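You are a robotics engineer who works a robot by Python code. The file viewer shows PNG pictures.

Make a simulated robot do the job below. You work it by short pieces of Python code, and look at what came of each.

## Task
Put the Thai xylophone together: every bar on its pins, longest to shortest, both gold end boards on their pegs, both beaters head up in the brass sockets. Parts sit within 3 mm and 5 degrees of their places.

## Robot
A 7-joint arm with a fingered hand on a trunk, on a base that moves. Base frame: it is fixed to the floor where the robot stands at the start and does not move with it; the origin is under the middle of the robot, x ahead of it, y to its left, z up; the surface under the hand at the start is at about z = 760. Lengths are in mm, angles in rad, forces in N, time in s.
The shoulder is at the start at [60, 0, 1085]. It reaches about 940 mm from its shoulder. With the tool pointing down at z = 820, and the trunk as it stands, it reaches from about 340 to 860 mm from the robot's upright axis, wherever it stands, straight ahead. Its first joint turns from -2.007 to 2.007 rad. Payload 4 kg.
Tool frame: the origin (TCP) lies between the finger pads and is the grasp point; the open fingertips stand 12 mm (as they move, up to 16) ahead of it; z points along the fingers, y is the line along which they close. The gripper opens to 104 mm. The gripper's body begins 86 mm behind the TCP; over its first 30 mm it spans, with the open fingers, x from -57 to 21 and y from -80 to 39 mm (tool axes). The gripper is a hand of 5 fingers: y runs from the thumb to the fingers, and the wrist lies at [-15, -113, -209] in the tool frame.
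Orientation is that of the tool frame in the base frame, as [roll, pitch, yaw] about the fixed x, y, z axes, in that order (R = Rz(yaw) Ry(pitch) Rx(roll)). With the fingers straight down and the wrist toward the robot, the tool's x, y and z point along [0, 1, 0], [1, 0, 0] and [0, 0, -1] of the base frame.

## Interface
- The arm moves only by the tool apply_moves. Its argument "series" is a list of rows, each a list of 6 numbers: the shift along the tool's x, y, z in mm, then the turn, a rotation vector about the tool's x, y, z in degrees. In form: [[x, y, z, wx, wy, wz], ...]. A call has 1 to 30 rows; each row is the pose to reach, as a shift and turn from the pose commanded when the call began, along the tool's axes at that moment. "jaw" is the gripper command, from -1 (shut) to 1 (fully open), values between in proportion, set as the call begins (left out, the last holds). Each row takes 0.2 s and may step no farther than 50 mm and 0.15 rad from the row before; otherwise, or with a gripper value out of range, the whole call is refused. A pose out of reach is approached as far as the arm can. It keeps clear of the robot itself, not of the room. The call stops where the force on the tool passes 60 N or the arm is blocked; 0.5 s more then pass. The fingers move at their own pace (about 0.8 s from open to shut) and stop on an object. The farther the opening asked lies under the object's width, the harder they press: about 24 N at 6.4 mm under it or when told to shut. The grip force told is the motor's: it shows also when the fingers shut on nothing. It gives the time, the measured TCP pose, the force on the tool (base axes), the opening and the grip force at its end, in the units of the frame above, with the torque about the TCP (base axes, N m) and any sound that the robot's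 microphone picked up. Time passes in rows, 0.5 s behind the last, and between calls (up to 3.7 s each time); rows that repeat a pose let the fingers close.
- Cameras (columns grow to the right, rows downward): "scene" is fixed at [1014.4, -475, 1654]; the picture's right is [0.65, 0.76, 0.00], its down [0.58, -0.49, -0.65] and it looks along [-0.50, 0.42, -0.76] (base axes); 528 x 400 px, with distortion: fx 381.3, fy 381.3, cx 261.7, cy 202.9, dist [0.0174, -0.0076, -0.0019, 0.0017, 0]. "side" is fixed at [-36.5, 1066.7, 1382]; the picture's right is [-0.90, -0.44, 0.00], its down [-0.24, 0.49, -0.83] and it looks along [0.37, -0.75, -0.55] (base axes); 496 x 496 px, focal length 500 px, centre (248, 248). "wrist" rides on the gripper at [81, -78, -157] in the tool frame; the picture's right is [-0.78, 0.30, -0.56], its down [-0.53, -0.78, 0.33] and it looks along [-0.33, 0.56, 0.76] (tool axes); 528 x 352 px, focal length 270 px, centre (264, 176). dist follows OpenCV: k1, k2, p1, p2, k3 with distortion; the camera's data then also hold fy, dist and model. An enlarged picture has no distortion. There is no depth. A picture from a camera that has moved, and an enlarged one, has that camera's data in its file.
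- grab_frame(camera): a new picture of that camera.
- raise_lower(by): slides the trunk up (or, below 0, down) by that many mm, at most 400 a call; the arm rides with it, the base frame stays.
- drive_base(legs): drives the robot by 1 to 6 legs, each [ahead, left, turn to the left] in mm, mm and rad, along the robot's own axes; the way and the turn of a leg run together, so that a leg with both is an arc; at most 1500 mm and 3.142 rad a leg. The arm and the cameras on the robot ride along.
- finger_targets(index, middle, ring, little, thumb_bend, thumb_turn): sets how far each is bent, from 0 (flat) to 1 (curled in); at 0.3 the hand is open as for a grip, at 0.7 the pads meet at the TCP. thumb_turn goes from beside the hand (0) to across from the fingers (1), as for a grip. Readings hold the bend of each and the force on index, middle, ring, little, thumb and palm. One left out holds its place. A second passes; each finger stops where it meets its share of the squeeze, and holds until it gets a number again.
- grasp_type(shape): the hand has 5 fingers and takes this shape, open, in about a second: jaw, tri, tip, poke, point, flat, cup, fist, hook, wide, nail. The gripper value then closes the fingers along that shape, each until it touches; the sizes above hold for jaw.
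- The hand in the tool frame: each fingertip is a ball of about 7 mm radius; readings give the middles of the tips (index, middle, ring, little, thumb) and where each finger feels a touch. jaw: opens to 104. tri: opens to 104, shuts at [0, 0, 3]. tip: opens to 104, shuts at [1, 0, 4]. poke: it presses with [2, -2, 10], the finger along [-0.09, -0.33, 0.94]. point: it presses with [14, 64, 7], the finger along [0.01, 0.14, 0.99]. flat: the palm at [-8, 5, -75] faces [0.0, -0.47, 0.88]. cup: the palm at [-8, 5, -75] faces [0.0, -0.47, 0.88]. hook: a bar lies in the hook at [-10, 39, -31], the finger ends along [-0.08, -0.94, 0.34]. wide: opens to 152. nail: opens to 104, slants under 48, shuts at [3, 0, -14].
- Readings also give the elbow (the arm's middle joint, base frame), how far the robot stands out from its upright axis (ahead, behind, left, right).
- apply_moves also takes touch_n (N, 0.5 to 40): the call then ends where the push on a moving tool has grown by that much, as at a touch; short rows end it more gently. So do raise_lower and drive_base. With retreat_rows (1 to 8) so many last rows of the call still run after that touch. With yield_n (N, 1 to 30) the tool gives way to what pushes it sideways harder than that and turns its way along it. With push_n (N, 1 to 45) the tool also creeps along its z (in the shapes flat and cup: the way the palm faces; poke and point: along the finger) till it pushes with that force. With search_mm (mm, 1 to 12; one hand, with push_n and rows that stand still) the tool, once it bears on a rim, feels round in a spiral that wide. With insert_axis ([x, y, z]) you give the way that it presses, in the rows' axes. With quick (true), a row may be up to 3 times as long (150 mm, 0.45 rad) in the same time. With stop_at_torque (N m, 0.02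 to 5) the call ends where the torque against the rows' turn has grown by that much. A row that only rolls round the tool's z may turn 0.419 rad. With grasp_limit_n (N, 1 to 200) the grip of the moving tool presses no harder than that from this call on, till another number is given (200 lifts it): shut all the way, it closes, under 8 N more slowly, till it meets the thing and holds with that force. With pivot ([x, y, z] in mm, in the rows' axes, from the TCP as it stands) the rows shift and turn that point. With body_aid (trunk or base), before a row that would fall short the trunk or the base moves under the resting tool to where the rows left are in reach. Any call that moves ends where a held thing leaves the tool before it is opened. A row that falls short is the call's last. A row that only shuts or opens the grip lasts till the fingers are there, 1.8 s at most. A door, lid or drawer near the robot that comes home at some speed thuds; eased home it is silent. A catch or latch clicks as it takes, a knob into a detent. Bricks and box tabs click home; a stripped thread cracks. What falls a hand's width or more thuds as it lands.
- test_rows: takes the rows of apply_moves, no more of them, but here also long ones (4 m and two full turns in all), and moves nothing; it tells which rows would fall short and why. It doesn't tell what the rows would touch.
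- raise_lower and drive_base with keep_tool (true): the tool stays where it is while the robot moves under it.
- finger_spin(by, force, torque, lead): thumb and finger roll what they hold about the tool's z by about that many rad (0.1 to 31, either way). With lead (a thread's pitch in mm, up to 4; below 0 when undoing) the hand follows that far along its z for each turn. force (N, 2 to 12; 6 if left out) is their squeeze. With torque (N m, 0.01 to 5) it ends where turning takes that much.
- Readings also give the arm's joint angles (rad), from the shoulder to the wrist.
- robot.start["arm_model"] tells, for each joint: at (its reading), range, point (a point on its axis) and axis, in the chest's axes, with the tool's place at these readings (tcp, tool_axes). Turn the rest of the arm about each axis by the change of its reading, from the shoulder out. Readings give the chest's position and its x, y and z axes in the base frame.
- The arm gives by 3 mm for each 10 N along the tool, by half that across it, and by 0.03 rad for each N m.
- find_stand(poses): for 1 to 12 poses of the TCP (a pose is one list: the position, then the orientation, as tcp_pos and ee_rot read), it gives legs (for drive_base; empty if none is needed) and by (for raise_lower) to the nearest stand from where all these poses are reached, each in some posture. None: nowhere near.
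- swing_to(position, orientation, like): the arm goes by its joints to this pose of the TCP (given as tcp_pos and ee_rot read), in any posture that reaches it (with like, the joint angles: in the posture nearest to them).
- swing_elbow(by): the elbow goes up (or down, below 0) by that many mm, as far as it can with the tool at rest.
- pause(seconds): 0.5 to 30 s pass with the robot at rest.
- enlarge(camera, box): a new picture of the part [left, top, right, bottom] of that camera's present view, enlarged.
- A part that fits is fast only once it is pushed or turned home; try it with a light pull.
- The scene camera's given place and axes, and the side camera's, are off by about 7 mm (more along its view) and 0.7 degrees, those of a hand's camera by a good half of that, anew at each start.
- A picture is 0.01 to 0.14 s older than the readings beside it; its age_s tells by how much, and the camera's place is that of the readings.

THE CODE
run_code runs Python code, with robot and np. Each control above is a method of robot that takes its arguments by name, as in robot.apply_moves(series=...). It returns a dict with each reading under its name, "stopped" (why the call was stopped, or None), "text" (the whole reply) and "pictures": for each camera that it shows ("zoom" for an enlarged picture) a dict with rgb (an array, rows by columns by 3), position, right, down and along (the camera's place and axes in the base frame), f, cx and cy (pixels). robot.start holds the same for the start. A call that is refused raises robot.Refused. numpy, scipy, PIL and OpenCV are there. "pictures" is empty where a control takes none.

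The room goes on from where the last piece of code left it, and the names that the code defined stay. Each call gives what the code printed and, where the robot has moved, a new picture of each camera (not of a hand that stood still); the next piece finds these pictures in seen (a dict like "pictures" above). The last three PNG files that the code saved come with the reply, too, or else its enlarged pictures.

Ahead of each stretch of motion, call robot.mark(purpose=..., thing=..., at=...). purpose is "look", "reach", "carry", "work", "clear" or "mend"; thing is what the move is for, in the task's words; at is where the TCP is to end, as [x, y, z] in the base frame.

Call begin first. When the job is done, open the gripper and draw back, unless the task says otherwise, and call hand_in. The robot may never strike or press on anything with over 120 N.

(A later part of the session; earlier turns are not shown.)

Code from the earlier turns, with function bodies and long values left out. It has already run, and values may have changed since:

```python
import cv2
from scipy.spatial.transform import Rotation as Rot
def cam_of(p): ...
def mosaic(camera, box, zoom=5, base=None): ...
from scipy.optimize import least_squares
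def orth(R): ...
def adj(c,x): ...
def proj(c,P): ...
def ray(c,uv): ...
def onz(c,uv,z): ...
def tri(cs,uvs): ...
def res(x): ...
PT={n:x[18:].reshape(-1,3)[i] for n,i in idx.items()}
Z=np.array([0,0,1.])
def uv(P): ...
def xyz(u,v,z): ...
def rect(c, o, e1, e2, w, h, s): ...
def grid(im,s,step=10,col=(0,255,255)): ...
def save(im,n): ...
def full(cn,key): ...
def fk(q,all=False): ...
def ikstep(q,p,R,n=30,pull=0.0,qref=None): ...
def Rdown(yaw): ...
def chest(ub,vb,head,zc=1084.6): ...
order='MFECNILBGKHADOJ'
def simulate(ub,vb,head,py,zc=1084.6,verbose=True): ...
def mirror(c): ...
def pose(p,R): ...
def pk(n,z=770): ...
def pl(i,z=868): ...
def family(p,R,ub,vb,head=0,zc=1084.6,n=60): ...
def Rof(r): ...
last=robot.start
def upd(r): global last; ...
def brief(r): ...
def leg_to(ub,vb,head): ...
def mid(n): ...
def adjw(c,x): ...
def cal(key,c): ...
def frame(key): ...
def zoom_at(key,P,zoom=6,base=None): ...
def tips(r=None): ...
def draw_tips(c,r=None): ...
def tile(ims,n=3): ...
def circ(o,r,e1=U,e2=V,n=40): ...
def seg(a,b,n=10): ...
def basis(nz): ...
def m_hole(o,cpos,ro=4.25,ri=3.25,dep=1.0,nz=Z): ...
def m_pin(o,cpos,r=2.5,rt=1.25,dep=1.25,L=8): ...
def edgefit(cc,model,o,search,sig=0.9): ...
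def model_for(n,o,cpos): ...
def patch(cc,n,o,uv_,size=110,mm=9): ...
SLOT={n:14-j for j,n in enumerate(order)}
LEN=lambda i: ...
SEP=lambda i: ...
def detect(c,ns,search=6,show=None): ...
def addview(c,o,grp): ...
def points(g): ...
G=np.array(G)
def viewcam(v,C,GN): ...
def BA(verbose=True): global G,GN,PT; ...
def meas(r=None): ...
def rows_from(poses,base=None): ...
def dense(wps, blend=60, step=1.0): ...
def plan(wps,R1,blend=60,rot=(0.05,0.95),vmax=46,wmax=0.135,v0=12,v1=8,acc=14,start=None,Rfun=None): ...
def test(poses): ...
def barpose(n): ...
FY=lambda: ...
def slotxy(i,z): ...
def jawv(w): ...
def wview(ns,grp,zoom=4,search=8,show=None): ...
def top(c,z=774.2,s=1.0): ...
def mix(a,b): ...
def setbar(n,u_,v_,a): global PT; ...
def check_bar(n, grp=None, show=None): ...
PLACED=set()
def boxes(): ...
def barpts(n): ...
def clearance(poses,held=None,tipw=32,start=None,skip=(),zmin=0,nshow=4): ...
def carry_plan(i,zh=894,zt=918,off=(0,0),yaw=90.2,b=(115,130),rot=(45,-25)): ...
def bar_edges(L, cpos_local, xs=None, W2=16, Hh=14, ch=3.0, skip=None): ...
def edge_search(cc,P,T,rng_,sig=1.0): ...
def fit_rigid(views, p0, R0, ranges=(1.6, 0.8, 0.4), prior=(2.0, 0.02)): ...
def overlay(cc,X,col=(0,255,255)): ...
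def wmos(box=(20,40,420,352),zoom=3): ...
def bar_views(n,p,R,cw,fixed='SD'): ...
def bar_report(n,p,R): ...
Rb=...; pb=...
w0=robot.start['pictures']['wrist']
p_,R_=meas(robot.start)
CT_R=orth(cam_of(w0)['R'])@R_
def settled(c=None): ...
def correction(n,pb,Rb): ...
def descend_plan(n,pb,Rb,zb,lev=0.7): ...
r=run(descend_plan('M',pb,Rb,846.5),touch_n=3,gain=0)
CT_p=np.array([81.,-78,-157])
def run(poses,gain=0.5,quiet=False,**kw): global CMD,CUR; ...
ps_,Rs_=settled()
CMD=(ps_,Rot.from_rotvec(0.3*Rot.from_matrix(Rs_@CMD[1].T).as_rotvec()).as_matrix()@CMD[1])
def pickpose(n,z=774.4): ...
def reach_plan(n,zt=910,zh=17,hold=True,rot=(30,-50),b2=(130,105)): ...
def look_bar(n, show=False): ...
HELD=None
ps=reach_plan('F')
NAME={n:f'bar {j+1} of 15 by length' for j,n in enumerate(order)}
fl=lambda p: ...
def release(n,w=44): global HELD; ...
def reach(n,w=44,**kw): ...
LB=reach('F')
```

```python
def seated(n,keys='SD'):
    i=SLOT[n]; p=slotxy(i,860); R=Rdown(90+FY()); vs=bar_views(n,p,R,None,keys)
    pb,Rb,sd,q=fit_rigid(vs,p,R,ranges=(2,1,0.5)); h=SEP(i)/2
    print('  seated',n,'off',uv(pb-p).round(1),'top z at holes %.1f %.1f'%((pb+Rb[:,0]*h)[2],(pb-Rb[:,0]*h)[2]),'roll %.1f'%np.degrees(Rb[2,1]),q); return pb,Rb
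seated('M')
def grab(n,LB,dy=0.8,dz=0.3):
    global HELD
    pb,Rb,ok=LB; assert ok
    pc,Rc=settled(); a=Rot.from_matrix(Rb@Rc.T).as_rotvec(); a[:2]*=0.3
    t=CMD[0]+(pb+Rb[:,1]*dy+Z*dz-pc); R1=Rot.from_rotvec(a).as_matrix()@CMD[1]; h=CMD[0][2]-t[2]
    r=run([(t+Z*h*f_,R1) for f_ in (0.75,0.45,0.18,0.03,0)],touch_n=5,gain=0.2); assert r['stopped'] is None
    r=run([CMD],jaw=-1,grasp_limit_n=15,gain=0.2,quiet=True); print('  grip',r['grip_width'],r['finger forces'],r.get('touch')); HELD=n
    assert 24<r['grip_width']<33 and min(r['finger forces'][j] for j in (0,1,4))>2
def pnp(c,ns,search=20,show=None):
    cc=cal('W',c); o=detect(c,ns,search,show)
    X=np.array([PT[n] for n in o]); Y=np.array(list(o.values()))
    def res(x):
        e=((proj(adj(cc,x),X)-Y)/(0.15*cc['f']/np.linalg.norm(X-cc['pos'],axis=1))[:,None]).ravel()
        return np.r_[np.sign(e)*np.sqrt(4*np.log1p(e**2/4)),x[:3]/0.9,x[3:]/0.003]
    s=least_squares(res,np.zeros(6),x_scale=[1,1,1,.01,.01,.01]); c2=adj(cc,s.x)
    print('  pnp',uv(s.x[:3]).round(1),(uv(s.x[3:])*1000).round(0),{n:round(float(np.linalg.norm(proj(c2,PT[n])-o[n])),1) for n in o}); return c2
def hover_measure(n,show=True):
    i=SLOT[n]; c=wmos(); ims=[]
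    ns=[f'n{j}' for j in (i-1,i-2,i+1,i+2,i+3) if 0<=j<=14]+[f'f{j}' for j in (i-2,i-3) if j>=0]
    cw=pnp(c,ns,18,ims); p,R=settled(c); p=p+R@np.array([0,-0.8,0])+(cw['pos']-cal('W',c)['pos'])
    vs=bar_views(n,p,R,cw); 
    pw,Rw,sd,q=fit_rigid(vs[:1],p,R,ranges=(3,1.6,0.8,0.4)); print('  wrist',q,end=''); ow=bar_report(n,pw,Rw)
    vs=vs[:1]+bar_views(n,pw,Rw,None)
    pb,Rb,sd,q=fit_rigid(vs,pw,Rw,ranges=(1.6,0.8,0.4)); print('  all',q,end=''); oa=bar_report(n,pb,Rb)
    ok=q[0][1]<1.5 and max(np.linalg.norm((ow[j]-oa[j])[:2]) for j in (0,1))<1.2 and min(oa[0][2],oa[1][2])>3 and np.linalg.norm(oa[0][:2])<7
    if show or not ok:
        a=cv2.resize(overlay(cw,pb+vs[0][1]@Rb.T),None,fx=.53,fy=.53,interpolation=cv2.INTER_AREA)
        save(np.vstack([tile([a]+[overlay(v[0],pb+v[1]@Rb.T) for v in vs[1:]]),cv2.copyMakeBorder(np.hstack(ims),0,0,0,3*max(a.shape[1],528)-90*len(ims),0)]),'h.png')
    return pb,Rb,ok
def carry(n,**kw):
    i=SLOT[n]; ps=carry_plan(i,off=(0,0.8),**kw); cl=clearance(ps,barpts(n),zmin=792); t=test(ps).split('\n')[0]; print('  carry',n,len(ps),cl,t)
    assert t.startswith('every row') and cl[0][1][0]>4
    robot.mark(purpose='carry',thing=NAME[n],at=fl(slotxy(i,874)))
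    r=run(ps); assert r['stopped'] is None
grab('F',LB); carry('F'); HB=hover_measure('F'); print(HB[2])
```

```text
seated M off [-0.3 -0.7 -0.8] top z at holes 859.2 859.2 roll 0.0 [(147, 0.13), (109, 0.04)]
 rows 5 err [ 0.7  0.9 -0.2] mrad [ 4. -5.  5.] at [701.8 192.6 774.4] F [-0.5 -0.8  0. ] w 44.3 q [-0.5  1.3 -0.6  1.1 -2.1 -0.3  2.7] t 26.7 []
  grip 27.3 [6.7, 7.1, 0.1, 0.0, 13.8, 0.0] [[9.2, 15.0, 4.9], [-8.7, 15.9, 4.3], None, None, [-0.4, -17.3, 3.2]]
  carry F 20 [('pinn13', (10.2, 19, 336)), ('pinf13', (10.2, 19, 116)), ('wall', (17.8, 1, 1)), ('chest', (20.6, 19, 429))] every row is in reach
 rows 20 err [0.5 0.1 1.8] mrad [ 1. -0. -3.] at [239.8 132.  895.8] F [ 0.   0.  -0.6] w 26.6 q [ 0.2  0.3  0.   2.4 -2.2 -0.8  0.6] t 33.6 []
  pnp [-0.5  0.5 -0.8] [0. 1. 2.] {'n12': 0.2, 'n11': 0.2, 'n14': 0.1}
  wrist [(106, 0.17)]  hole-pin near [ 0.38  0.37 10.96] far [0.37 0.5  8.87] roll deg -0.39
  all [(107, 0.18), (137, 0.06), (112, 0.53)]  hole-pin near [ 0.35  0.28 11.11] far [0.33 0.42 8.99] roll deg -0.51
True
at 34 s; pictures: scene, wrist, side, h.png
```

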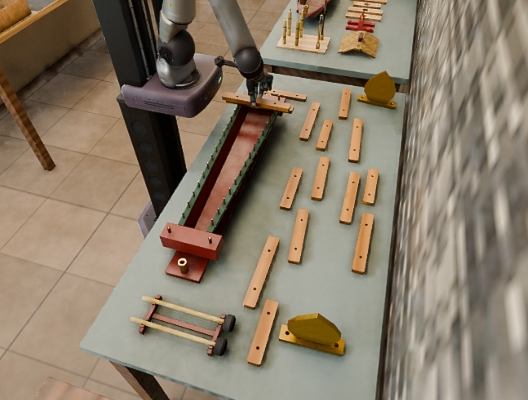

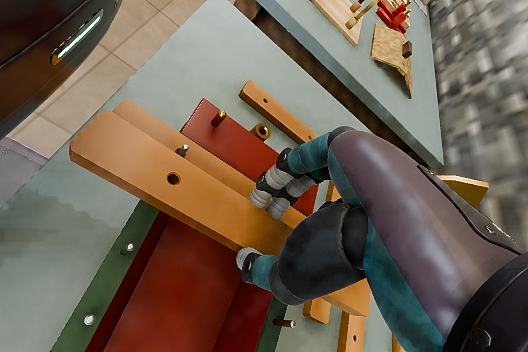

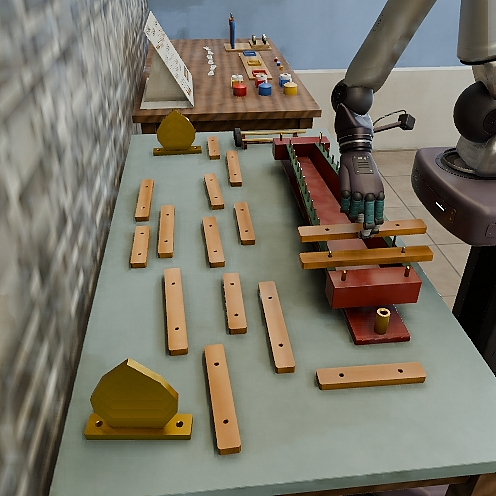

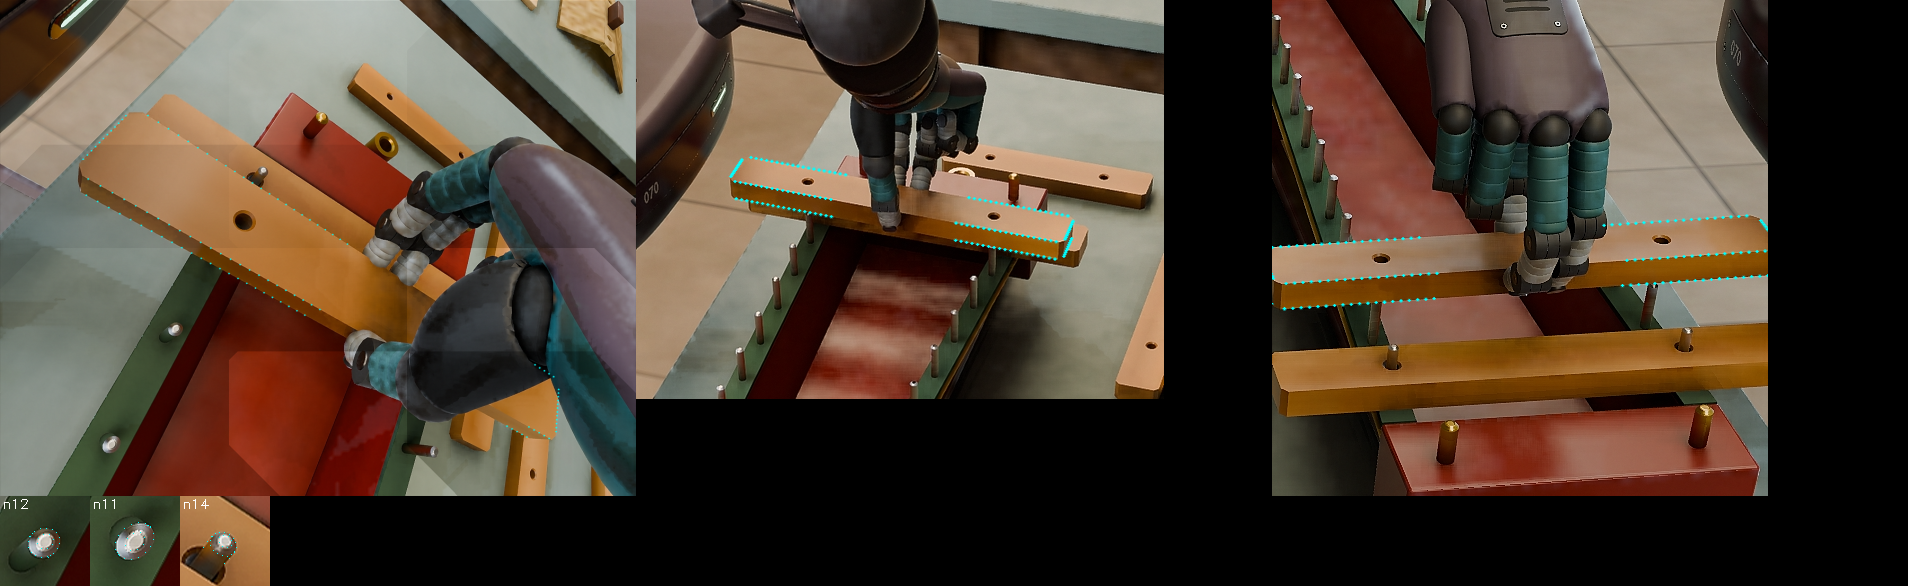

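```python
def lower(n,HB,zb=859.3):
    pb,Rb,ok=HB; assert ok
    p0,R0=settled(); loc=(R0.T@(pb-p0),R0.T@Rb)
    r=run(descend_plan(n,pb,Rb,zb),touch_n=3,gain=0.2)
    c=wmos((20,60,400,352),2.5); cw=cal('W',c); p1,R1=settled(c); p=p1+R1@loc[0]; R=R1@loc[1]
    vs=bar_views(n,p,R,cw,''); p2,R2,sd,q=fit_rigid(vs,p,R,ranges=(3,1.6,0.8,0.4))
    sh=R1.T@(p2-p); ro=np.degrees(Rot.from_matrix(R.T@R2).as_rotvec()); print('  shift in hand',sh.round(1),ro.round(1),q,end=''); o=bar_report(n,p2,R2)
    return r['stopped'] is None and max(o[0][2],o[1][2])<-7.5 and q[0][1]<1.5
ok=lower('F',HB); print(ok)
if ok:
    release('F'); seated('F')
    save(tile([zoom_at('S',slotxy(13,860),6)['rgb'],zoom_at('D',slotxy(13,860),3.5)['rgb']]),'a.png'); print(last['text'][-300:])
```

```text
corr [-0.34 -0.35  0.  ] [ 0.36 -0.62 -0.06] gap 10.1 drop 20.8
 rows 6 err [-0.  -0.4 -0.5] mrad [-6.  3. -1.] at [238.9 131.2 873.5] F [-0.5 -0.3 -0.3] w 26.6 q [ 0.2  0.4  0.   2.4 -2.1 -0.8  0.5] t 35.5 []
  shift in hand [-0.9 -0.7 -0.8] [-0.  -0.   0.1] [(108, 0.07)]  hole-pin near [  0.52  -1.09 -10.96] far [  0.52  -1.28 -11.91] roll deg -0.49
True
 rows 1 err [-0.4  0.1 -0.4] mrad [-5.  2. -1.] at [238.6 131.5 873.5] F [-0.3 -0.1 -0.3] w 43.8 q [ 0.2  0.4  0.   2.4 -2.1 -0.8  0.5] t 36.7 []
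  seated F off [-0.1  0.4 -0.8] top z at holes 859.2 859.2 roll 0.1 [(147, 0.09), (83, 0.12)]
turn about the tool's z of: [0.698, -3.316]
trunk travel left (down, up): [-665.0, 325.0]
robot x, y, heading: [-75.7, 15.6, 0.575]
stands out: [360.0, 276.0, 276.0, 276.0]
chest position: [-75.0, 18.1, 1083.9]
chest axes: [[0.8415, 0.5403, -0.0009], [-0.5403, 0.8415, -0.0006], [0.0004, 0.001, 1.0]]
at 37 s; pictures: scene, wrist, side, a.png
```

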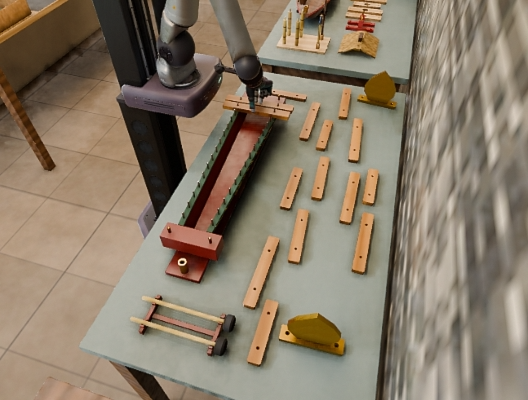

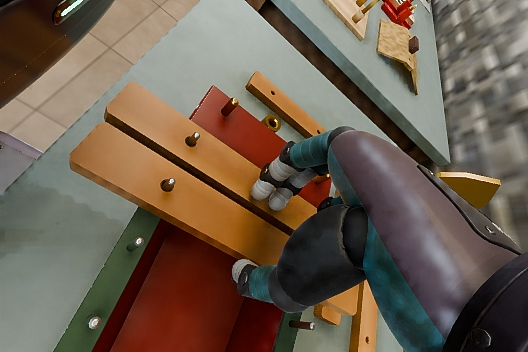

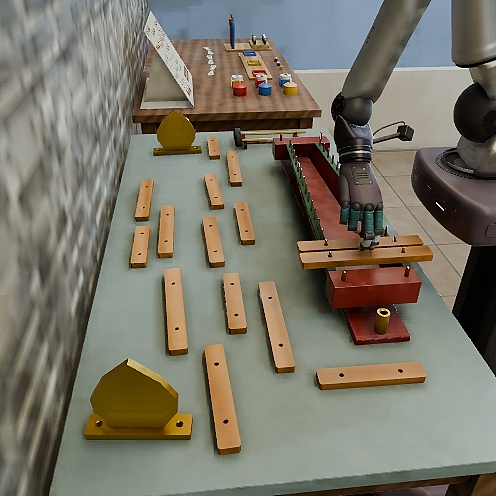

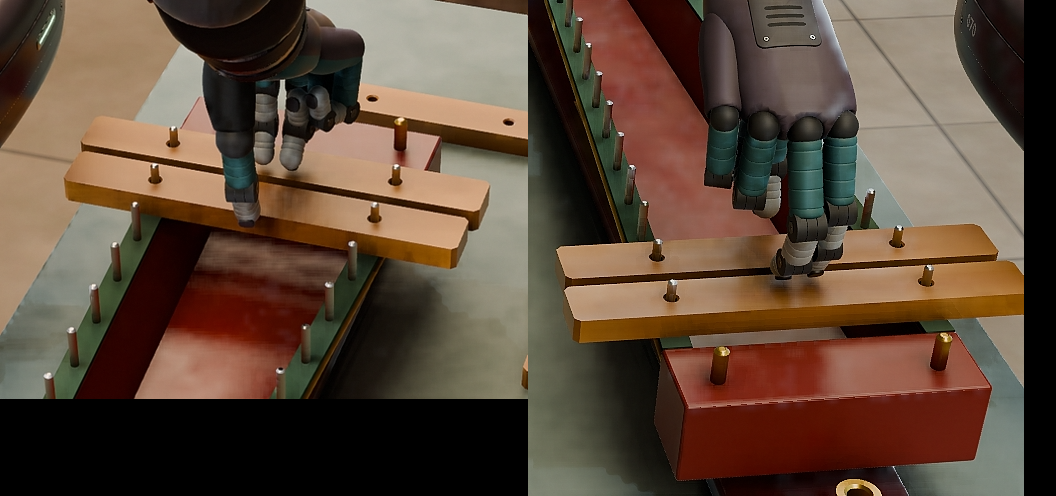

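```python
def do_bar(n,w=44,wnext=44,rk={},ck={},dy=0.8,LB_=None):
    global LB,HB
    LB=LB_ or reach(n,w,**rk)
    if not LB[2]: print('bar not where expected'); return False
    grab(n,LB,dy=dy); carry(n,**ck); HB=hover_measure(n,show=False)
    if not HB[2]: print('hover check failed'); return False
    if not lower(n,HB): print('lowering check failed'); return False
    release(n,wnext); pb,Rb=seated(n); return abs(pb[2]-859.2)<0.8
print(do_bar('E'))
```

```text
reach E 18 [('M', (6.1, 0, 18)), ('F', (11.1, 0, 20)), ('frame', (19.7, 0, 20)), ('pinf14', (27.9, 2, 19))] every row is in reach
 rows 18 err [ 0.1  1.2 -0.1] mrad [-1.  1.  2.] at [600.3 181.  791.3] F [0.2 0.3 0.1] w 43.4 q [-0.2  1.  -0.1  1.6 -1.9  0.1  2.1] t 41.0 []
  look E hole score 1.73 offset [ 0.11 -0.38  0.45] deg [ 0.03 -0.1  -0.03] [(104, 0.03)]
 rows 5 err [0.3 1.3 1.4] mrad [0. 1. 5.] at [600.6 180.2 776.3] F [ 0.3  0.6 -0.5] w 43.4 q [-0.2  1.   0.1  1.6 -2.   0.1  2.1] t 42.2 []
  grip 27.6 [6.5, 7.6, 0.0, 0.1, 14.7, 0.1] [[9.7, 15.3, 4.1], [-8.9, 14.7, 4.2], None, None, [-0.4, -17.1, 3.1]]
  carry E 19 [('pinn12', (10.2, 18, 336)), ('pinf12', (10.2, 18, 116)), ('F', (21.6, 18, 30)), ('pinn13', (23.0, 18, 340))] every row is in reach
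 rows 19 err [-1.1  0.1 -0.5] mrad [ 6.  1. -4.] at [238.3  92.  893.5] F [ 0.9  0.4 -1.3] w 26.7 q [ 0.1  0.3 -0.2  2.4 -2.2 -0.9  0.5] t 48.1 []
  pnp [0.6 0.3 0.2] [ 1. -1.  1.] {'n11': 0.4, 'n10': 0.2, 'n13': 0.2, 'n14': 0.1}
  wrist [(100, 0.16)]  hole-pin near [-0.6   1.22 10.62] far [-0.64 -1.48  8.19] roll deg -0.63
  all [(90, 0.52), (133, 0.11), (137, 0.07)]  hole-pin near [-0.63  1.15 10.75] far [-0.67 -1.17  7.64] roll deg -0.70
  corr [0.65 0.01 0.  ] [ 0.48 -0.95  1.  ] gap 9.2 drop 20.0
 rows 6 err [-0.1 -1.  -1.6] mrad [-3.  2.  1.] at [239.2  90.8 872.2] F [-0.1 -0.  -0.2] w 26.7 q [ 0.2  0.4 -0.2  2.4 -2.2 -0.9  0.4] t 50.0 []
  shift in hand [ 0.8 -0.7  0.1] [ 0.1 -0.2  0.3] [(93, 0.18)]  hole-pin near [ -0.32  -1.87 -11.98] far [ -0.32  -2.01 -12.46] roll deg -0.72
 rows 1 err [-0.2 -0.7 -1.2] mrad [-2.  2.  1.] at [239.1  90.9 872.2] F [ 0.4 -0.9 -0.1] w 44.3 q [ 0.2  0.4 -0.2  2.4 -2.2 -0.9  0.4] t 51.7 []
  seated E off [-0.   0.3 -0.8] top z at holes 859.2 859.2 roll 0.1 [(140, 0.19), (108, 0.05)]
True
at 52 s; pictures: scene, wrist, side, 361_zoom.png, 365_zoom.png, 367_zoom.png
```

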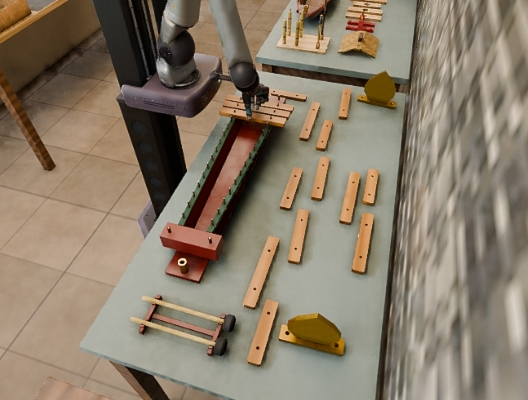

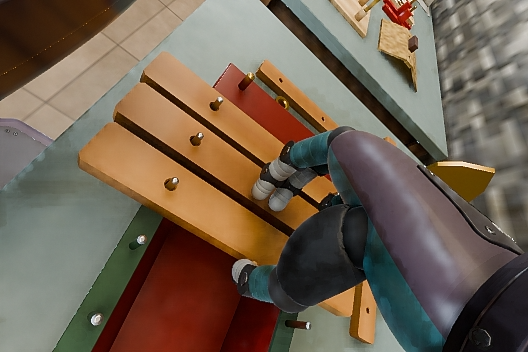

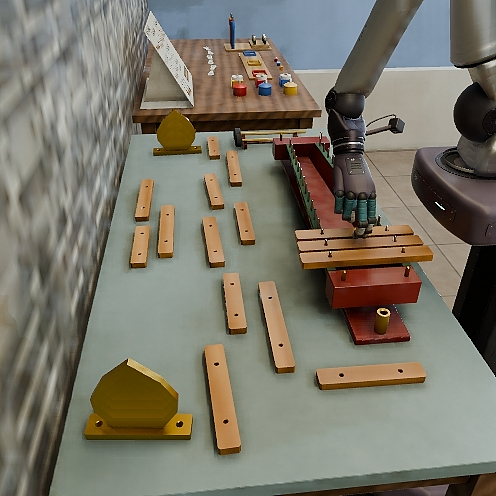

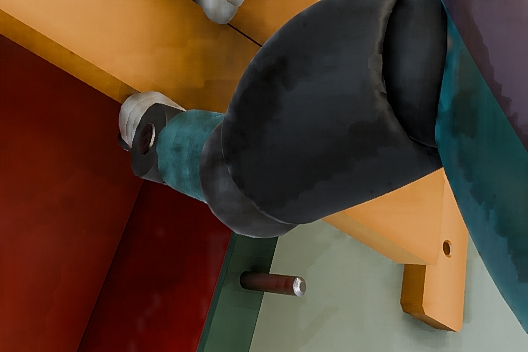

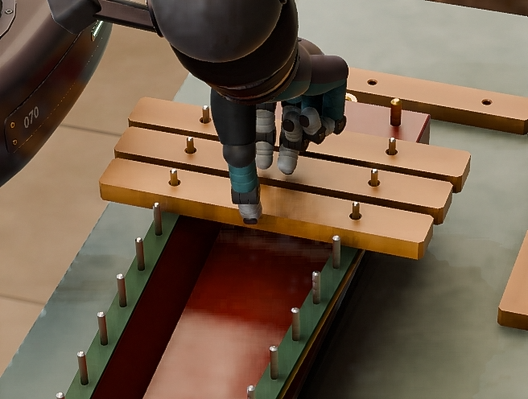

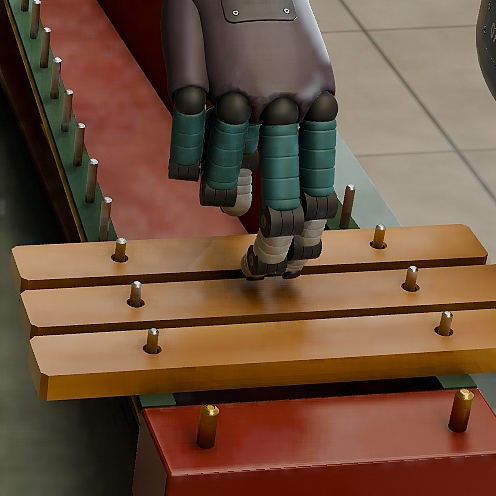

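```python
def preview(n,w=44,rk={},ck={}):
    global CMD,HELD
    c0=CMD; ps=reach_plan(n,hold=False,**rk); print(' reach',len(ps),clearance(ps,tipw=w,skip=(n,)))
    gp=pickpose(n); print(' down',clearance([gp],tipw=w,start=ps[-1],skip=(n,)))
    CMD=gp; HELD=n; pc=carry_plan(SLOT[n],off=(0,.8),**ck); print(' carry',len(pc),clearance(pc,barpts(n),zmin=792)); CMD=c0; HELD=None
    print(' ',test(ps[1::2]+[gp]+pc[1::2]+[(slotxy(SLOT[n],873),Rdown(90))]).split('\nfingertips')[0])
preview('C',rk=dict(b2=(90,105),rot=(25,-45)),ck=dict(b=(70,80),rot=(70,-15)))
preview('N',ck=dict(b=(90,120),rot=(60,-25)))
preview('I',w=40); preview('L')
save(np.zeros((8,8,3),np.uint8),'x.png')
```

```text
reach 18 [('F', (5.3, 0, 18)), ('E', (10.3, 0, 20)), ('frame', (18.7, 0, 20)), ('D', (19.0, 17, 19))]
 down [('D', (9.1, 0, 5)), ('M', (16.4, 0, 14)), ('blockL', (32.2, 0, 14)), ('pegL', (32.7, 0, 14))]
 carry 19 [('pinn11', (10.2, 18, 336)), ('pinf11', (10.2, 18, 116)), ('E', (21.6, 18, 30)), ('pinn12', (23.0, 18, 340))]
  every row is in reach
 reach 20 [('F', (5.4, 0, 18)), ('E', (10.7, 0, 20)), ('frame', (18.8, 0, 20)), ('pinf7', (27.9, 5, 20))]
 down [('K', (36.9, 0, 4)), ('blockR', (43.1, 0, 14)), ('pegR', (47.1, 0, 14)), ('frame', (49.6, 0, 14))]
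 carry 20 [('pinn10', (10.2, 19, 336)), ('pinf10', (10.2, 19, 116)), ('O', (21.6, 1, 90)), ('pinn11', (23.0, 19, 340))]
  every row is in reach
 reach 19 [('F', (5.4, 0, 18)), ('E', (9.2, 0, 20)), ('J', (10.1, 18, 19)), ('frame', (18.8, 0, 20))]
 down [('J', (0.7, 0, 4)), ('G', (38.5, 0, 6)), ('L', (40.7, 0, 9)), ('wall', (95.1, 0, 1))]
 carry 19 [('pinn9', (10.2, 18, 336)), ('pinf9', (10.2, 18, 116)), ('J', (16.3, 1, 19)), ('pinn10', (23.0, 18, 340))]
  every row is in reach
 reach 20 [('F', (5.4, 0, 18)), ('E', (10.6, 0, 20)), ('frame', (18.8, 0, 20)), ('pinf10', (27.9, 3, 20))]
 down [('wall', (34.5, 0, 1)), ('I', (44.8, 0, 6)), ('K', (117.2, 0, 6)), ('J', (133.2, 0, 18))]
 carry 20 [('pinn8', (10.2, 19, 336)), ('pinf8', (10.2, 19, 116)), ('pinn9', (23.0, 19, 340)), ('pinf9', (23.1, 19, 110))]
  every row is in reach
at 52 s; pictures: scene, wrist, side, x.png
```

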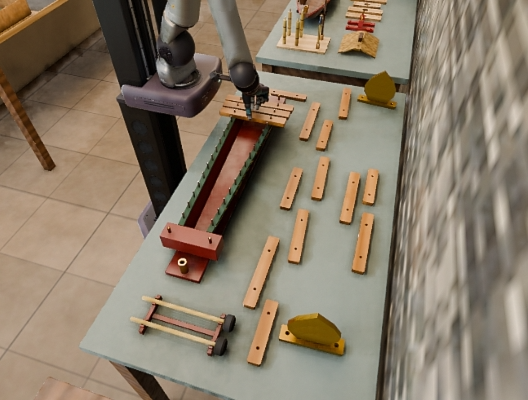

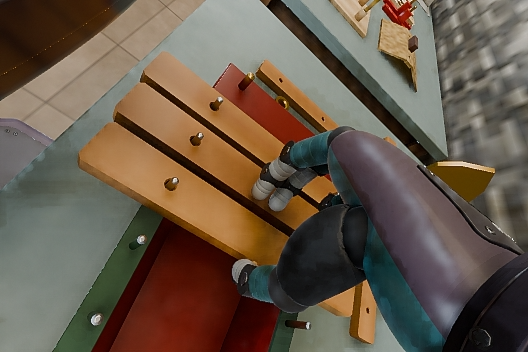

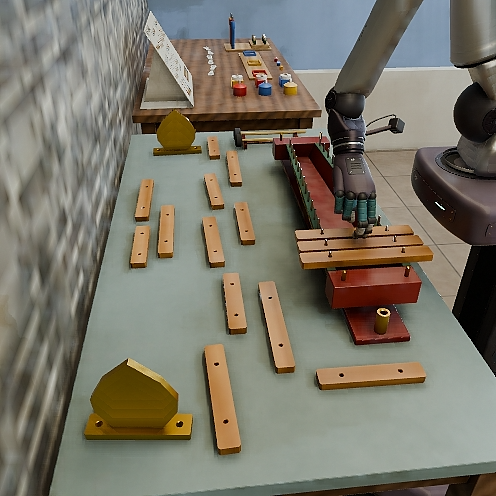

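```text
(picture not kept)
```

```python
def snap(n): 
    save(tile([cv2.resize(zoom_at('S',slotxy(SLOT[n],860),6)['rgb'],None,fx=.7,fy=.7,interpolation=cv2.INTER_AREA)]),'x.png')
print(do_bar('C',rk=dict(b2=(90,105),rot=(25,-45)),ck=dict(b=(70,80),rot=(70,-15)))); snap('C')
```

```text
reach C 18 [('F', (5.3, 0, 18)), ('E', (10.3, 0, 20)), ('frame', (18.7, 0, 20)), ('D', (19.0, 17, 19))] every row is in reach
 rows 18 err [-0.5  0.  -0.2] mrad [ 0. -2. -2.] at [418.9 240.4 791.2] F [ 0.2 -0.   0. ] w 44.3 q [-1.   0.9 -0.6  2.1 -0.  -0.3  0.7] t 55.9 []
  look C hole score 1.57 offset [-0.1  -0.06  0.51] deg [ 0.02 -0.14 -0.02] [(96, 0.03)]
 rows 5 err [1.4 0.9 0.3] mrad [ 1. -1. -3.] at [421.1 241.1 775.2] F [ 1.1 -0.3  0.2] w 44.3 q [-1.   0.9 -0.5  2.1 -0.  -0.3  0.8] t 57.3 []
  grip 26.8 [6.0, 7.9, 0.1, 0.0, 14.0, 0.0] [[8.6, 15.8, 3.9], [-8.1, 14.8, 4.4], None, None, [0.4, -15.3, 3.7]]
  carry C 19 [('pinn11', (10.2, 18, 336)), ('pinf11', (10.2, 18, 116)), ('E', (21.6, 18, 30)), ('pinn12', (23.0, 18, 340))] every row is in reach
 rows 19 err [-0.7  1.8  2. ] mrad [-3.  4.  5.] at [238.9  53.7 896. ] F [ 0.7 -0.7 -2. ] w 26.8 q [ 0.7  0.3  0.3  2.3 -2.5 -0.9  0.6] t 63.8 []
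  pnp [ 0.  -0.8 -0.5] [-1.  0. -1.] {'n10': 0.5, 'n9': 0.3, 'n12': 0.1, 'n13': 0.1, 'n14': 0.1}
  wrist [(93, 0.12)]  hole-pin near [-0.25  0.87 12.4 ] far [-0.26 -0.68 11.62] roll deg -0.40
  all [(98, 0.2), (136, 0.83), (136, 0.07)]  hole-pin near [-0.45  1.09 11.88] far [-0.48  0.51  8.72] roll deg -0.29
hover check failed
False
at 64 s; pictures: scene, wrist, side, h.png, x.png
```

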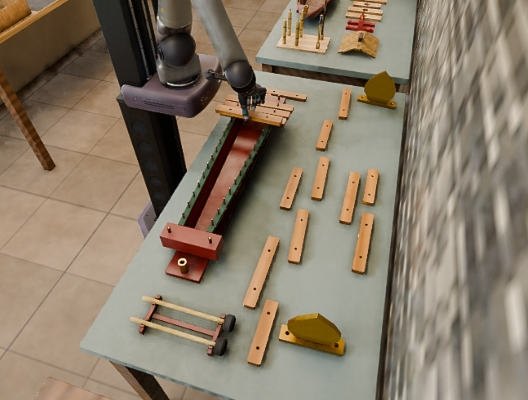

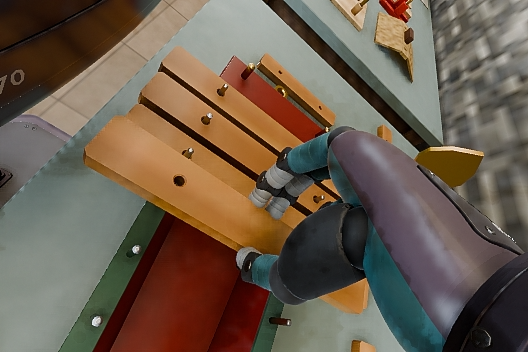

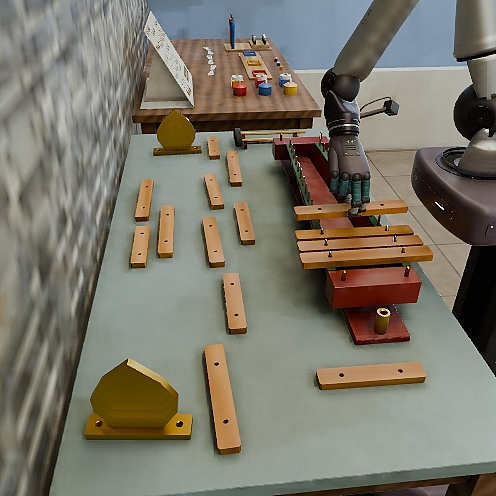

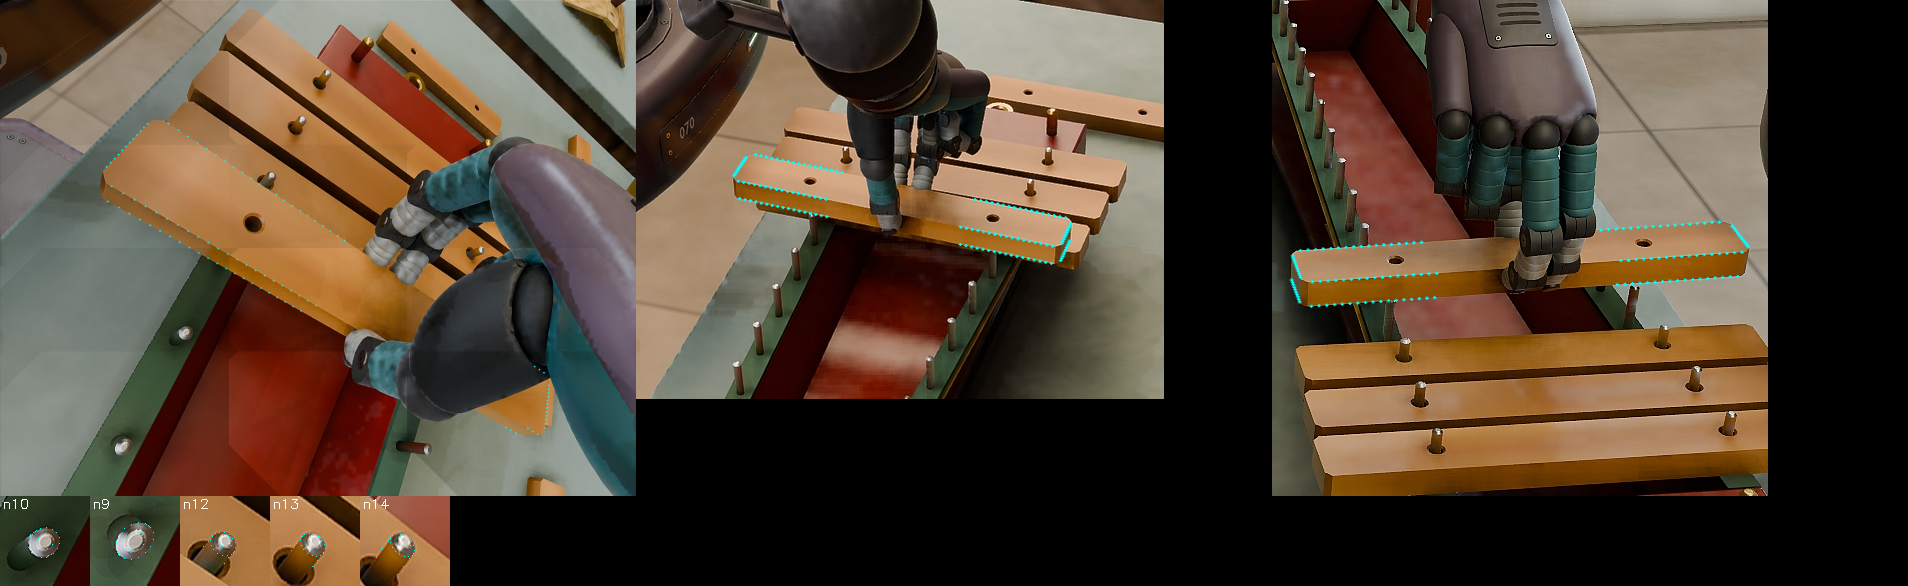

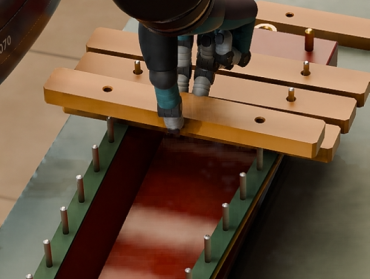

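```python
def hover_measure(n,show=True):
    i=SLOT[n]; c=wmos(); ims=[]
    ns=[f'n{j}' for j in (i-1,i-2,i+1,i+2,i+3) if 0<=j<=14]+[f'f{j}' for j in (i-2,i-3) if j>=0]
    cw=pnp(c,ns,18,ims); p,R=settled(c); p=p+R@np.array([-1,-0.8,0])+(cw['pos']-cal('W',c)['pos'])
    vs=bar_views(n,p,R,cw,''); pb,Rb,sd,q=fit_rigid(vs,p,R,ranges=(3,1.6))
    vs=vs+bar_views(n,pb,Rb,None)
    pb,Rb,sd,q=fit_rigid(vs,pb,Rb,ranges=(2.5,1.6,1.0,0.8,0.4),prior=(3,0.04)); print('  all',q,end=''); oa=bar_report(n,pb,Rb)
    pw,Rw,sd,qw=fit_rigid(vs[:1],pb,Rb,ranges=(1.0,0.6,0.4)); print('  wrist',qw,end=''); ow=bar_report(n,pw,Rw)
    ok=q[0][1]<1.5 and max(np.linalg.norm((ow[j]-oa[j])[:2]) for j in (0,1))<1.0 and min(oa[0][2],oa[1][2])>3 and np.linalg.norm(oa[0][:2])<7
    if show or not ok:
        a=cv2.resize(overlay(cw,pb+vs[0][1]@Rb.T),None,fx=.53,fy=.53,interpolation=cv2.INTER_AREA)
        save(np.vstack([tile([a]+[overlay(v[0],pb+v[1]@Rb.T) for v in vs[1:]]),cv2.copyMakeBorder(np.hstack(ims),0,0,0,3*max(a.shape[1],528)-90*len(ims),0)]),'h.png')
    return pb,Rb,ok
def finish(n,wnext=44):
    global HB
    HB=hover_measure(n,show=False)
    if not HB[2]: print('hover check failed'); return False
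    if not lower(n,HB): print('lowering check failed'); return False
    release(n,wnext); pb,Rb=seated(n); return abs(pb[2]-859.2)<0.8
print(finish('C')); snap('C')
```

```text
pnp [-0.  -0.8 -0.5] [-1.  0. -1.] {'n10': 0.5, 'n9': 0.3, 'n12': 0.1, 'n13': 0.1, 'n14': 0.1}
  all [(96, 0.2), (136, 0.82), (136, 0.06)]  hole-pin near [-0.45  1.1  11.89] far [-0.49  0.52  8.73] roll deg -0.31
  wrist [(97, 0.14)]  hole-pin near [-0.46  1.06 11.94] far [-0.5   0.45  8.73] roll deg -0.38
  corr [ 0.47 -0.81  0.  ] [ 0.22 -0.99  0.25] gap 10.3 drop 21.1
 rows 6 err [-0.6 -0.7  0.4] mrad [-1.  1. -3.] at [238.8  51.2 874.3] F [-0.3  0.2 -0.7] w 26.8 q [ 0.7  0.4  0.3  2.3 -2.5 -0.8  0.5] t 65.5 []
  shift in hand [ 0.   0.9 -0.7] [-0.1 -0.1 -0.1] [(98, 0.14)]  hole-pin near [ -0.28  -0.38 -10.36] far [ -0.28  -0.96 -11.02] roll deg 0.04
 rows 1 err [-0.6 -0.4  0.5] mrad [-1.  1. -2.] at [238.7  51.4 874.5] F [0.1 0.1 0.3] w 44.3 q [ 0.7  0.4  0.3  2.3 -2.5 -0.8  0.5] t 67.0 []
  seated C off [ 0.1  0.3 -0.8] top z at holes 859.2 859.2 roll 0.1 [(135, 0.06), (102, 0.06)]
True
at 67 s; pictures: scene, wrist, side, x.png
```

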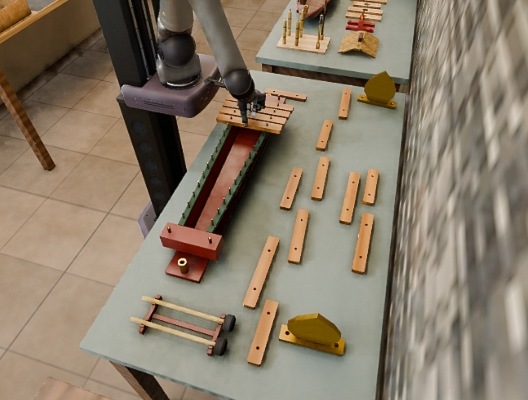

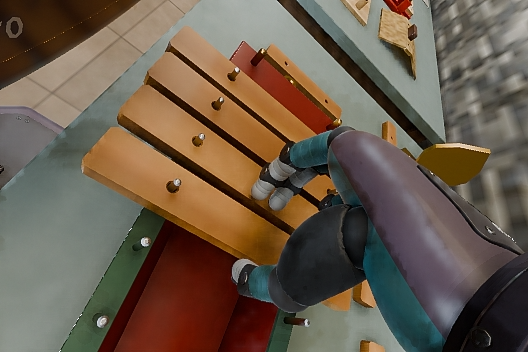

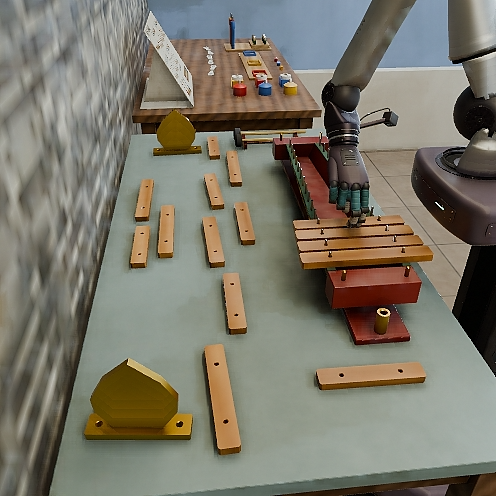

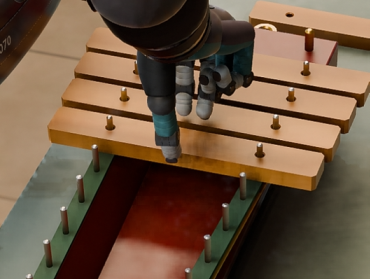

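```python
print(do_bar('N',wnext=40,ck=dict(b=(90,120),rot=(60,-25)))); snap('N')
```

```text
reach N 19 [('E', (6.4, 0, 18)), ('C', (11.6, 0, 20)), ('frame', (20.2, 0, 20)), ('pinf6', (28.1, 5, 20))] every row is in reach
 rows 19 err [ 1.1 -0.9  0.4] mrad [3. 2. 3.] at [ 440.1 -439.3  791.8] F [-0.3  0.2  0.6] w 44.3 q [ 1.   1.2 -0.1  1.  -2.2 -0.8  1.5] t 72.3 []
  look N hole score 1.74 offset [ 0.84 -0.29  0.22] deg [ 0.06 -0.15  0.01] [(92, 0.04)]
 rows 5 err [-0.4 -0.7 -0.3] mrad [-2. -6. -3.] at [ 438.9 -439.   774. ] F [ 0.6 -0.2  0.4] w 44.3 q [ 1.   1.2 -0.1  1.  -2.1 -0.7  1.4] t 73.7 []
  grip 28.0 [7.6, 5.9, 0.1, 0.1, 13.3, 0.0] [[9.1, 15.6, 3.7], [-8.8, 16.0, 2.8], None, None, [-0.4, -16.5, 3.2]]
  carry N 20 [('pinn10', (10.2, 19, 336)), ('pinf10', (10.2, 19, 116)), ('C', (21.6, 19, 30)), ('O', (21.6, 1, 90))] every row is in reach
 rows 20 err [ 0.3  0.7 -0.8] mrad [5. 2. 2.] at [240.   12.6 893.2] F [-0.2  0.  -1.3] w 27.0 q [ 0.7  0.4  0.2  2.3 -2.6 -1.   0.6] t 80.5 []
  pnp [-0.4  0.2  0.4] [1. 1. 1.] {'n9': 0.3, 'n8': 0.1, 'n11': 0.3, 'n12': 0.3, 'n13': 0.3}
  all [(91, 0.17), (129, 0.03), (130, 0.02)]  hole-pin near [0.15 0.41 9.98] far [0.13 1.98 9.6 ] roll deg -1.04
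  wrist [(91, 0.11)]  hole-pin near [0.15 0.5  9.81] far [0.13 2.04 9.31] roll deg -0.95
  corr [-0.14 -1.2   0.  ] [ 0.73 -0.11 -0.72] gap 9.8 drop 20.6
STOPPED stopped in row 6: the force on the tool changed by as much as was asked; the commanded pose now lies on the row's line, as far along as the tool got at [239.69  10.81 873.71]
time: 82.6
tcp_pos: [196.3, 137.1, 873.2]
ee_rot: [3.13, 0.004, -2.581]
wrist_force: [0.0, 1.3, -1.5]
torque: [0.02, 0.04, 0.02]
grip_width: 26.4
gripper_force: 15.2
shape: tri
bend: [0.6, 0.6, 1.0, 1.0, 0.6, 1.0]
finger forces: [7.0, 7.2, 0.1, 0.0, 13.4, 0.1]
fingertips: [[9.0, 20.3, 4.4], [-9.1, 21.2, 2.8], [-25.2, -3.6, -65.1], [-36.8, -5.9, -68.9], [0.0, -21.4, 2.9]]
touch: [[8.5, 15.9, 4.1], [-9.4, 15.7, 2.1], -, -, [-0.2, -15.4, 2.9]]
joint angles: [0.747, 0.45, 0.173, 2.272, -2.529, -0.908, 0.503]
elbow: [125.3, 23.9, 1398.4]
joints allow a turn about the tool's z of: [1.222, -3.665]
trunk travel left (down, up): [-665.0, 325.0]
robot x, y, heading: [-75.7, 15.6, 0.575]
stands out: [360.0, 276.0, 276.0, 276.0]
chest position: [-74.7, 17.5, 1085.0]
chest axes: [[0.8414, 0.5403, -0.0009], [-0.5403, 0.8414, -0.0001], [0.0007, 0.0006, 1.0]]
stopped in row 6: the force on the tool changed by as much as was asked; the commanded pose now lies on the row's line, as far along as the tool got
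  shift in hand [-0.7 -0.5  0.6] [-1.4 -1.5 -0. ] [(90, 0.1)]  hole-pin near [  0.98  -0.48 -12.09] far [ 0.93 -0.63 -8.51] roll deg 1.03
lowering check failed
False
at 83 s; pictures: scene, wrist, side, x.png
```

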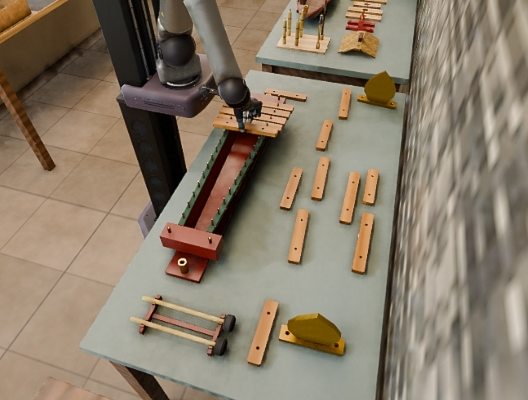

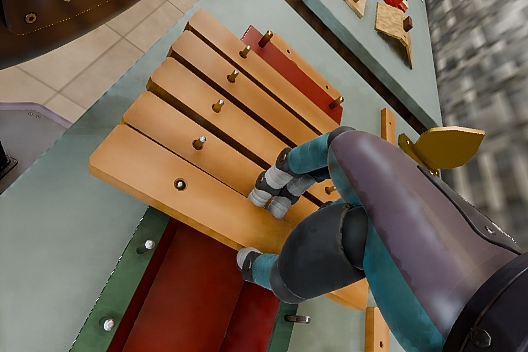

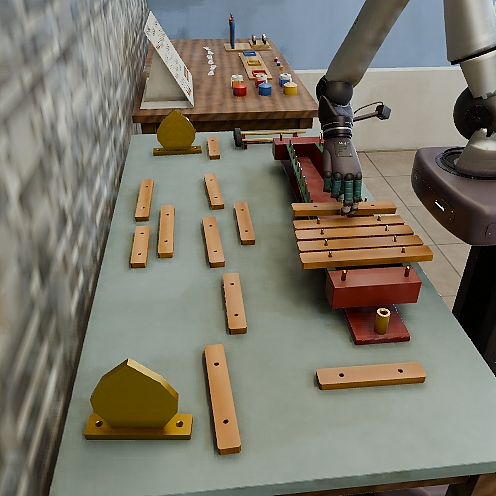

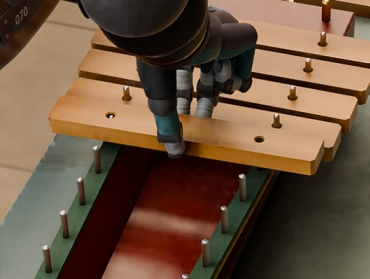

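```python
def held_pose(n):
    p,R=settled(); vs=bar_views(n,p,R,None); pb,Rb,sd,q=fit_rigid(vs,p,R,ranges=(3,2,1,0.5),prior=(3,.04)); print(q,end=''); return bar_report(n,pb,Rb)
o=held_pose('N')
if max(o[0][2],o[1][2])<-7 and max(np.linalg.norm(a[:2]) for a in o)<1.6:
    release('N',40); seated('N')
snap('N')
```

```text
[(107, 0.07), (130, 0.06)]  hole-pin near [  0.5   -0.81 -11.8 ] far [ 0.45 -0.88 -8.15] roll deg 0.83
 rows 1 err [-0.  -0.2  0.4] mrad [-0. -0. -0.] at [239.6  10.6 874.1] F [-0.4 -0.4  0.4] w 39.2 q [ 0.7  0.4  0.2  2.3 -2.5 -0.9  0.5] t 84.1 []
  seated N off [ 0.1  0.2 -0.8] top z at holes 859.3 859.2 roll 0.1 [(130, 0.09), (100, 0.06)]
at 84 s; pictures: scene, wrist, side, x.png
```

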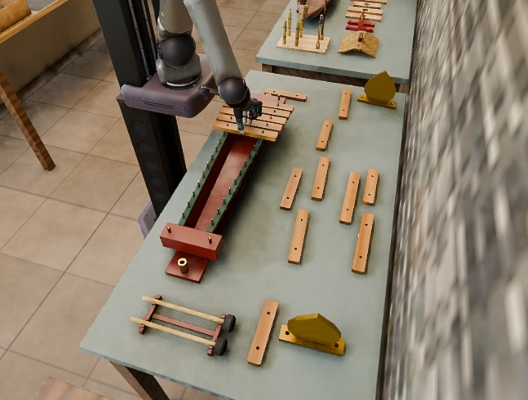

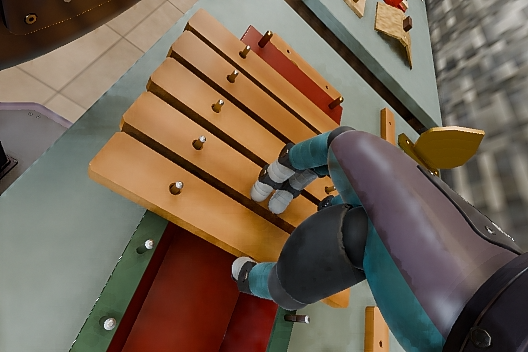

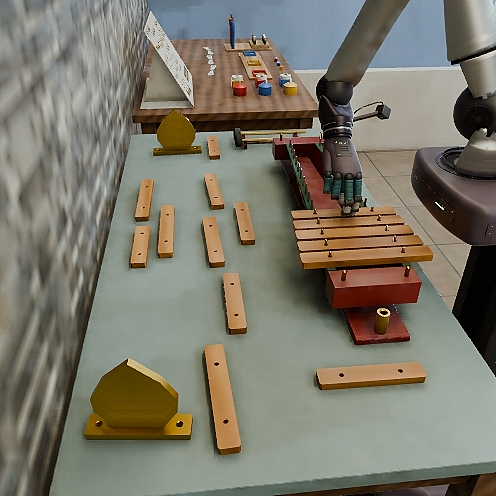

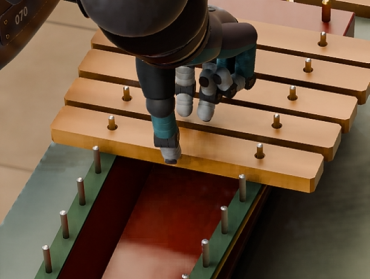

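```python
def lower(n,HB,zb=859.3):
    pb,Rb,ok=HB; assert ok
    r=run(descend_plan(n,pb,Rb,zb),touch_n=3.5,gain=0.2)
    o=held_pose(n)
    return max(o[0][2],o[1][2])<-7 and max(np.linalg.norm(a[:2]) for a in o)<1.7
print(do_bar('I',w=40,dy=-0.5)); snap('I')
```

```text
reach I 18 [('C', (6.7, 0, 18)), ('J', (10.1, 17, 19)), ('N', (10.2, 0, 19)), ('frame', (19.5, 0, 20))] every row is in reach
 rows 18 err [ 0.7 -1.3  1. ] mrad [-9. -2.  5.] at [ 624.5 -105.8  792.4] F [0.3 0.1 1.3] w 39.2 q [ 0.3  1.   0.   1.4 -2.1 -0.2  1.8] t 88.4 []
  look I hole score 1.70 offset [0.77 0.3  0.94] deg [-0.03 -0.33  0.04] [(81, 0.1)]
 rows 5 err [ 0.7 -1.8  1.2] mrad [-9.  0. -2.] at [ 623.7 -105.3  776. ] F [-1.1 -1.   1.5] w 39.3 q [ 0.4  1.1  0.   1.4 -2.  -0.2  1.7] t 89.6 []
  grip 26.4 [7.7, 6.7, 0.1, 0.0, 14.4, 0.0] [[9.0, 16.3, 3.7], [-9.1, 17.2, 4.1], None, None, [-0.1, -16.7, 3.1]]
  carry I 19 [('pinn9', (10.2, 18, 336)), ('pinf9', (10.2, 18, 116)), ('J', (17.1, 1, 18)), ('N', (21.6, 18, 30))] every row is in reach
 rows 19 err [-0.2  0.8  1.4] mrad [ 1.  1. -1.] at [239.7 -27.3 895.4] F [-0.3  0.3 -1.5] w 25.6 q [ 0.8  0.4  0.1  2.2 -2.6 -1.   0.5] t 96.2 []
  pnp [-0.4  0.6 -0.3] [ 1.  1. -1.] {'n8': 0.5, 'n7': 0.2, 'n10': 0.5, 'n11': 0.1, 'n12': 0.2}
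  all [(85, 0.59), (121, 0.06), (124, 0.04)]  hole-pin near [ 0.25  0.42 11.  ] far [0.22 2.49 9.76] roll deg -0.75
  wrist [(84, 0.1)]  hole-pin near [ 0.27  0.46 10.87] far [0.24 2.37 9.62] roll deg -0.75
  corr [-0.24 -1.46  0.  ] [ 0.53 -0.41 -0.99] gap 10.4 drop 21.2
 rows 6 err [0.5 1.3 0.8] mrad [ 4.  1. -3.] at [240.  -28.  874.3] F [ 0.4  0.  -1.4] w 25.6 q [ 0.8  0.5  0.1  2.2 -2.6 -1.   0.5] t 97.9 []
[(101, 0.74), (124, 0.03)]  hole-pin near [  0.27   0.1  -10.4 ] far [  0.27  -0.1  -10.86] roll deg -0.23
 rows 1 err [0.1 0.8 0.3] mrad [ 3.  0. -3.] at [239.7 -28.2 874. ] F [-0.7 -0.7 -0.4] w 42.8 q [ 0.8  0.5  0.1  2.2 -2.6 -1.   0.5] t 99.6 []
  seated I off [-0.1  0.4 -0.8] top z at holes 859.3 859.2 roll 0.1 [(124, 0.11), (99, 0.66)]
True
at 100 s; pictures: scene, wrist, side, x.png
```

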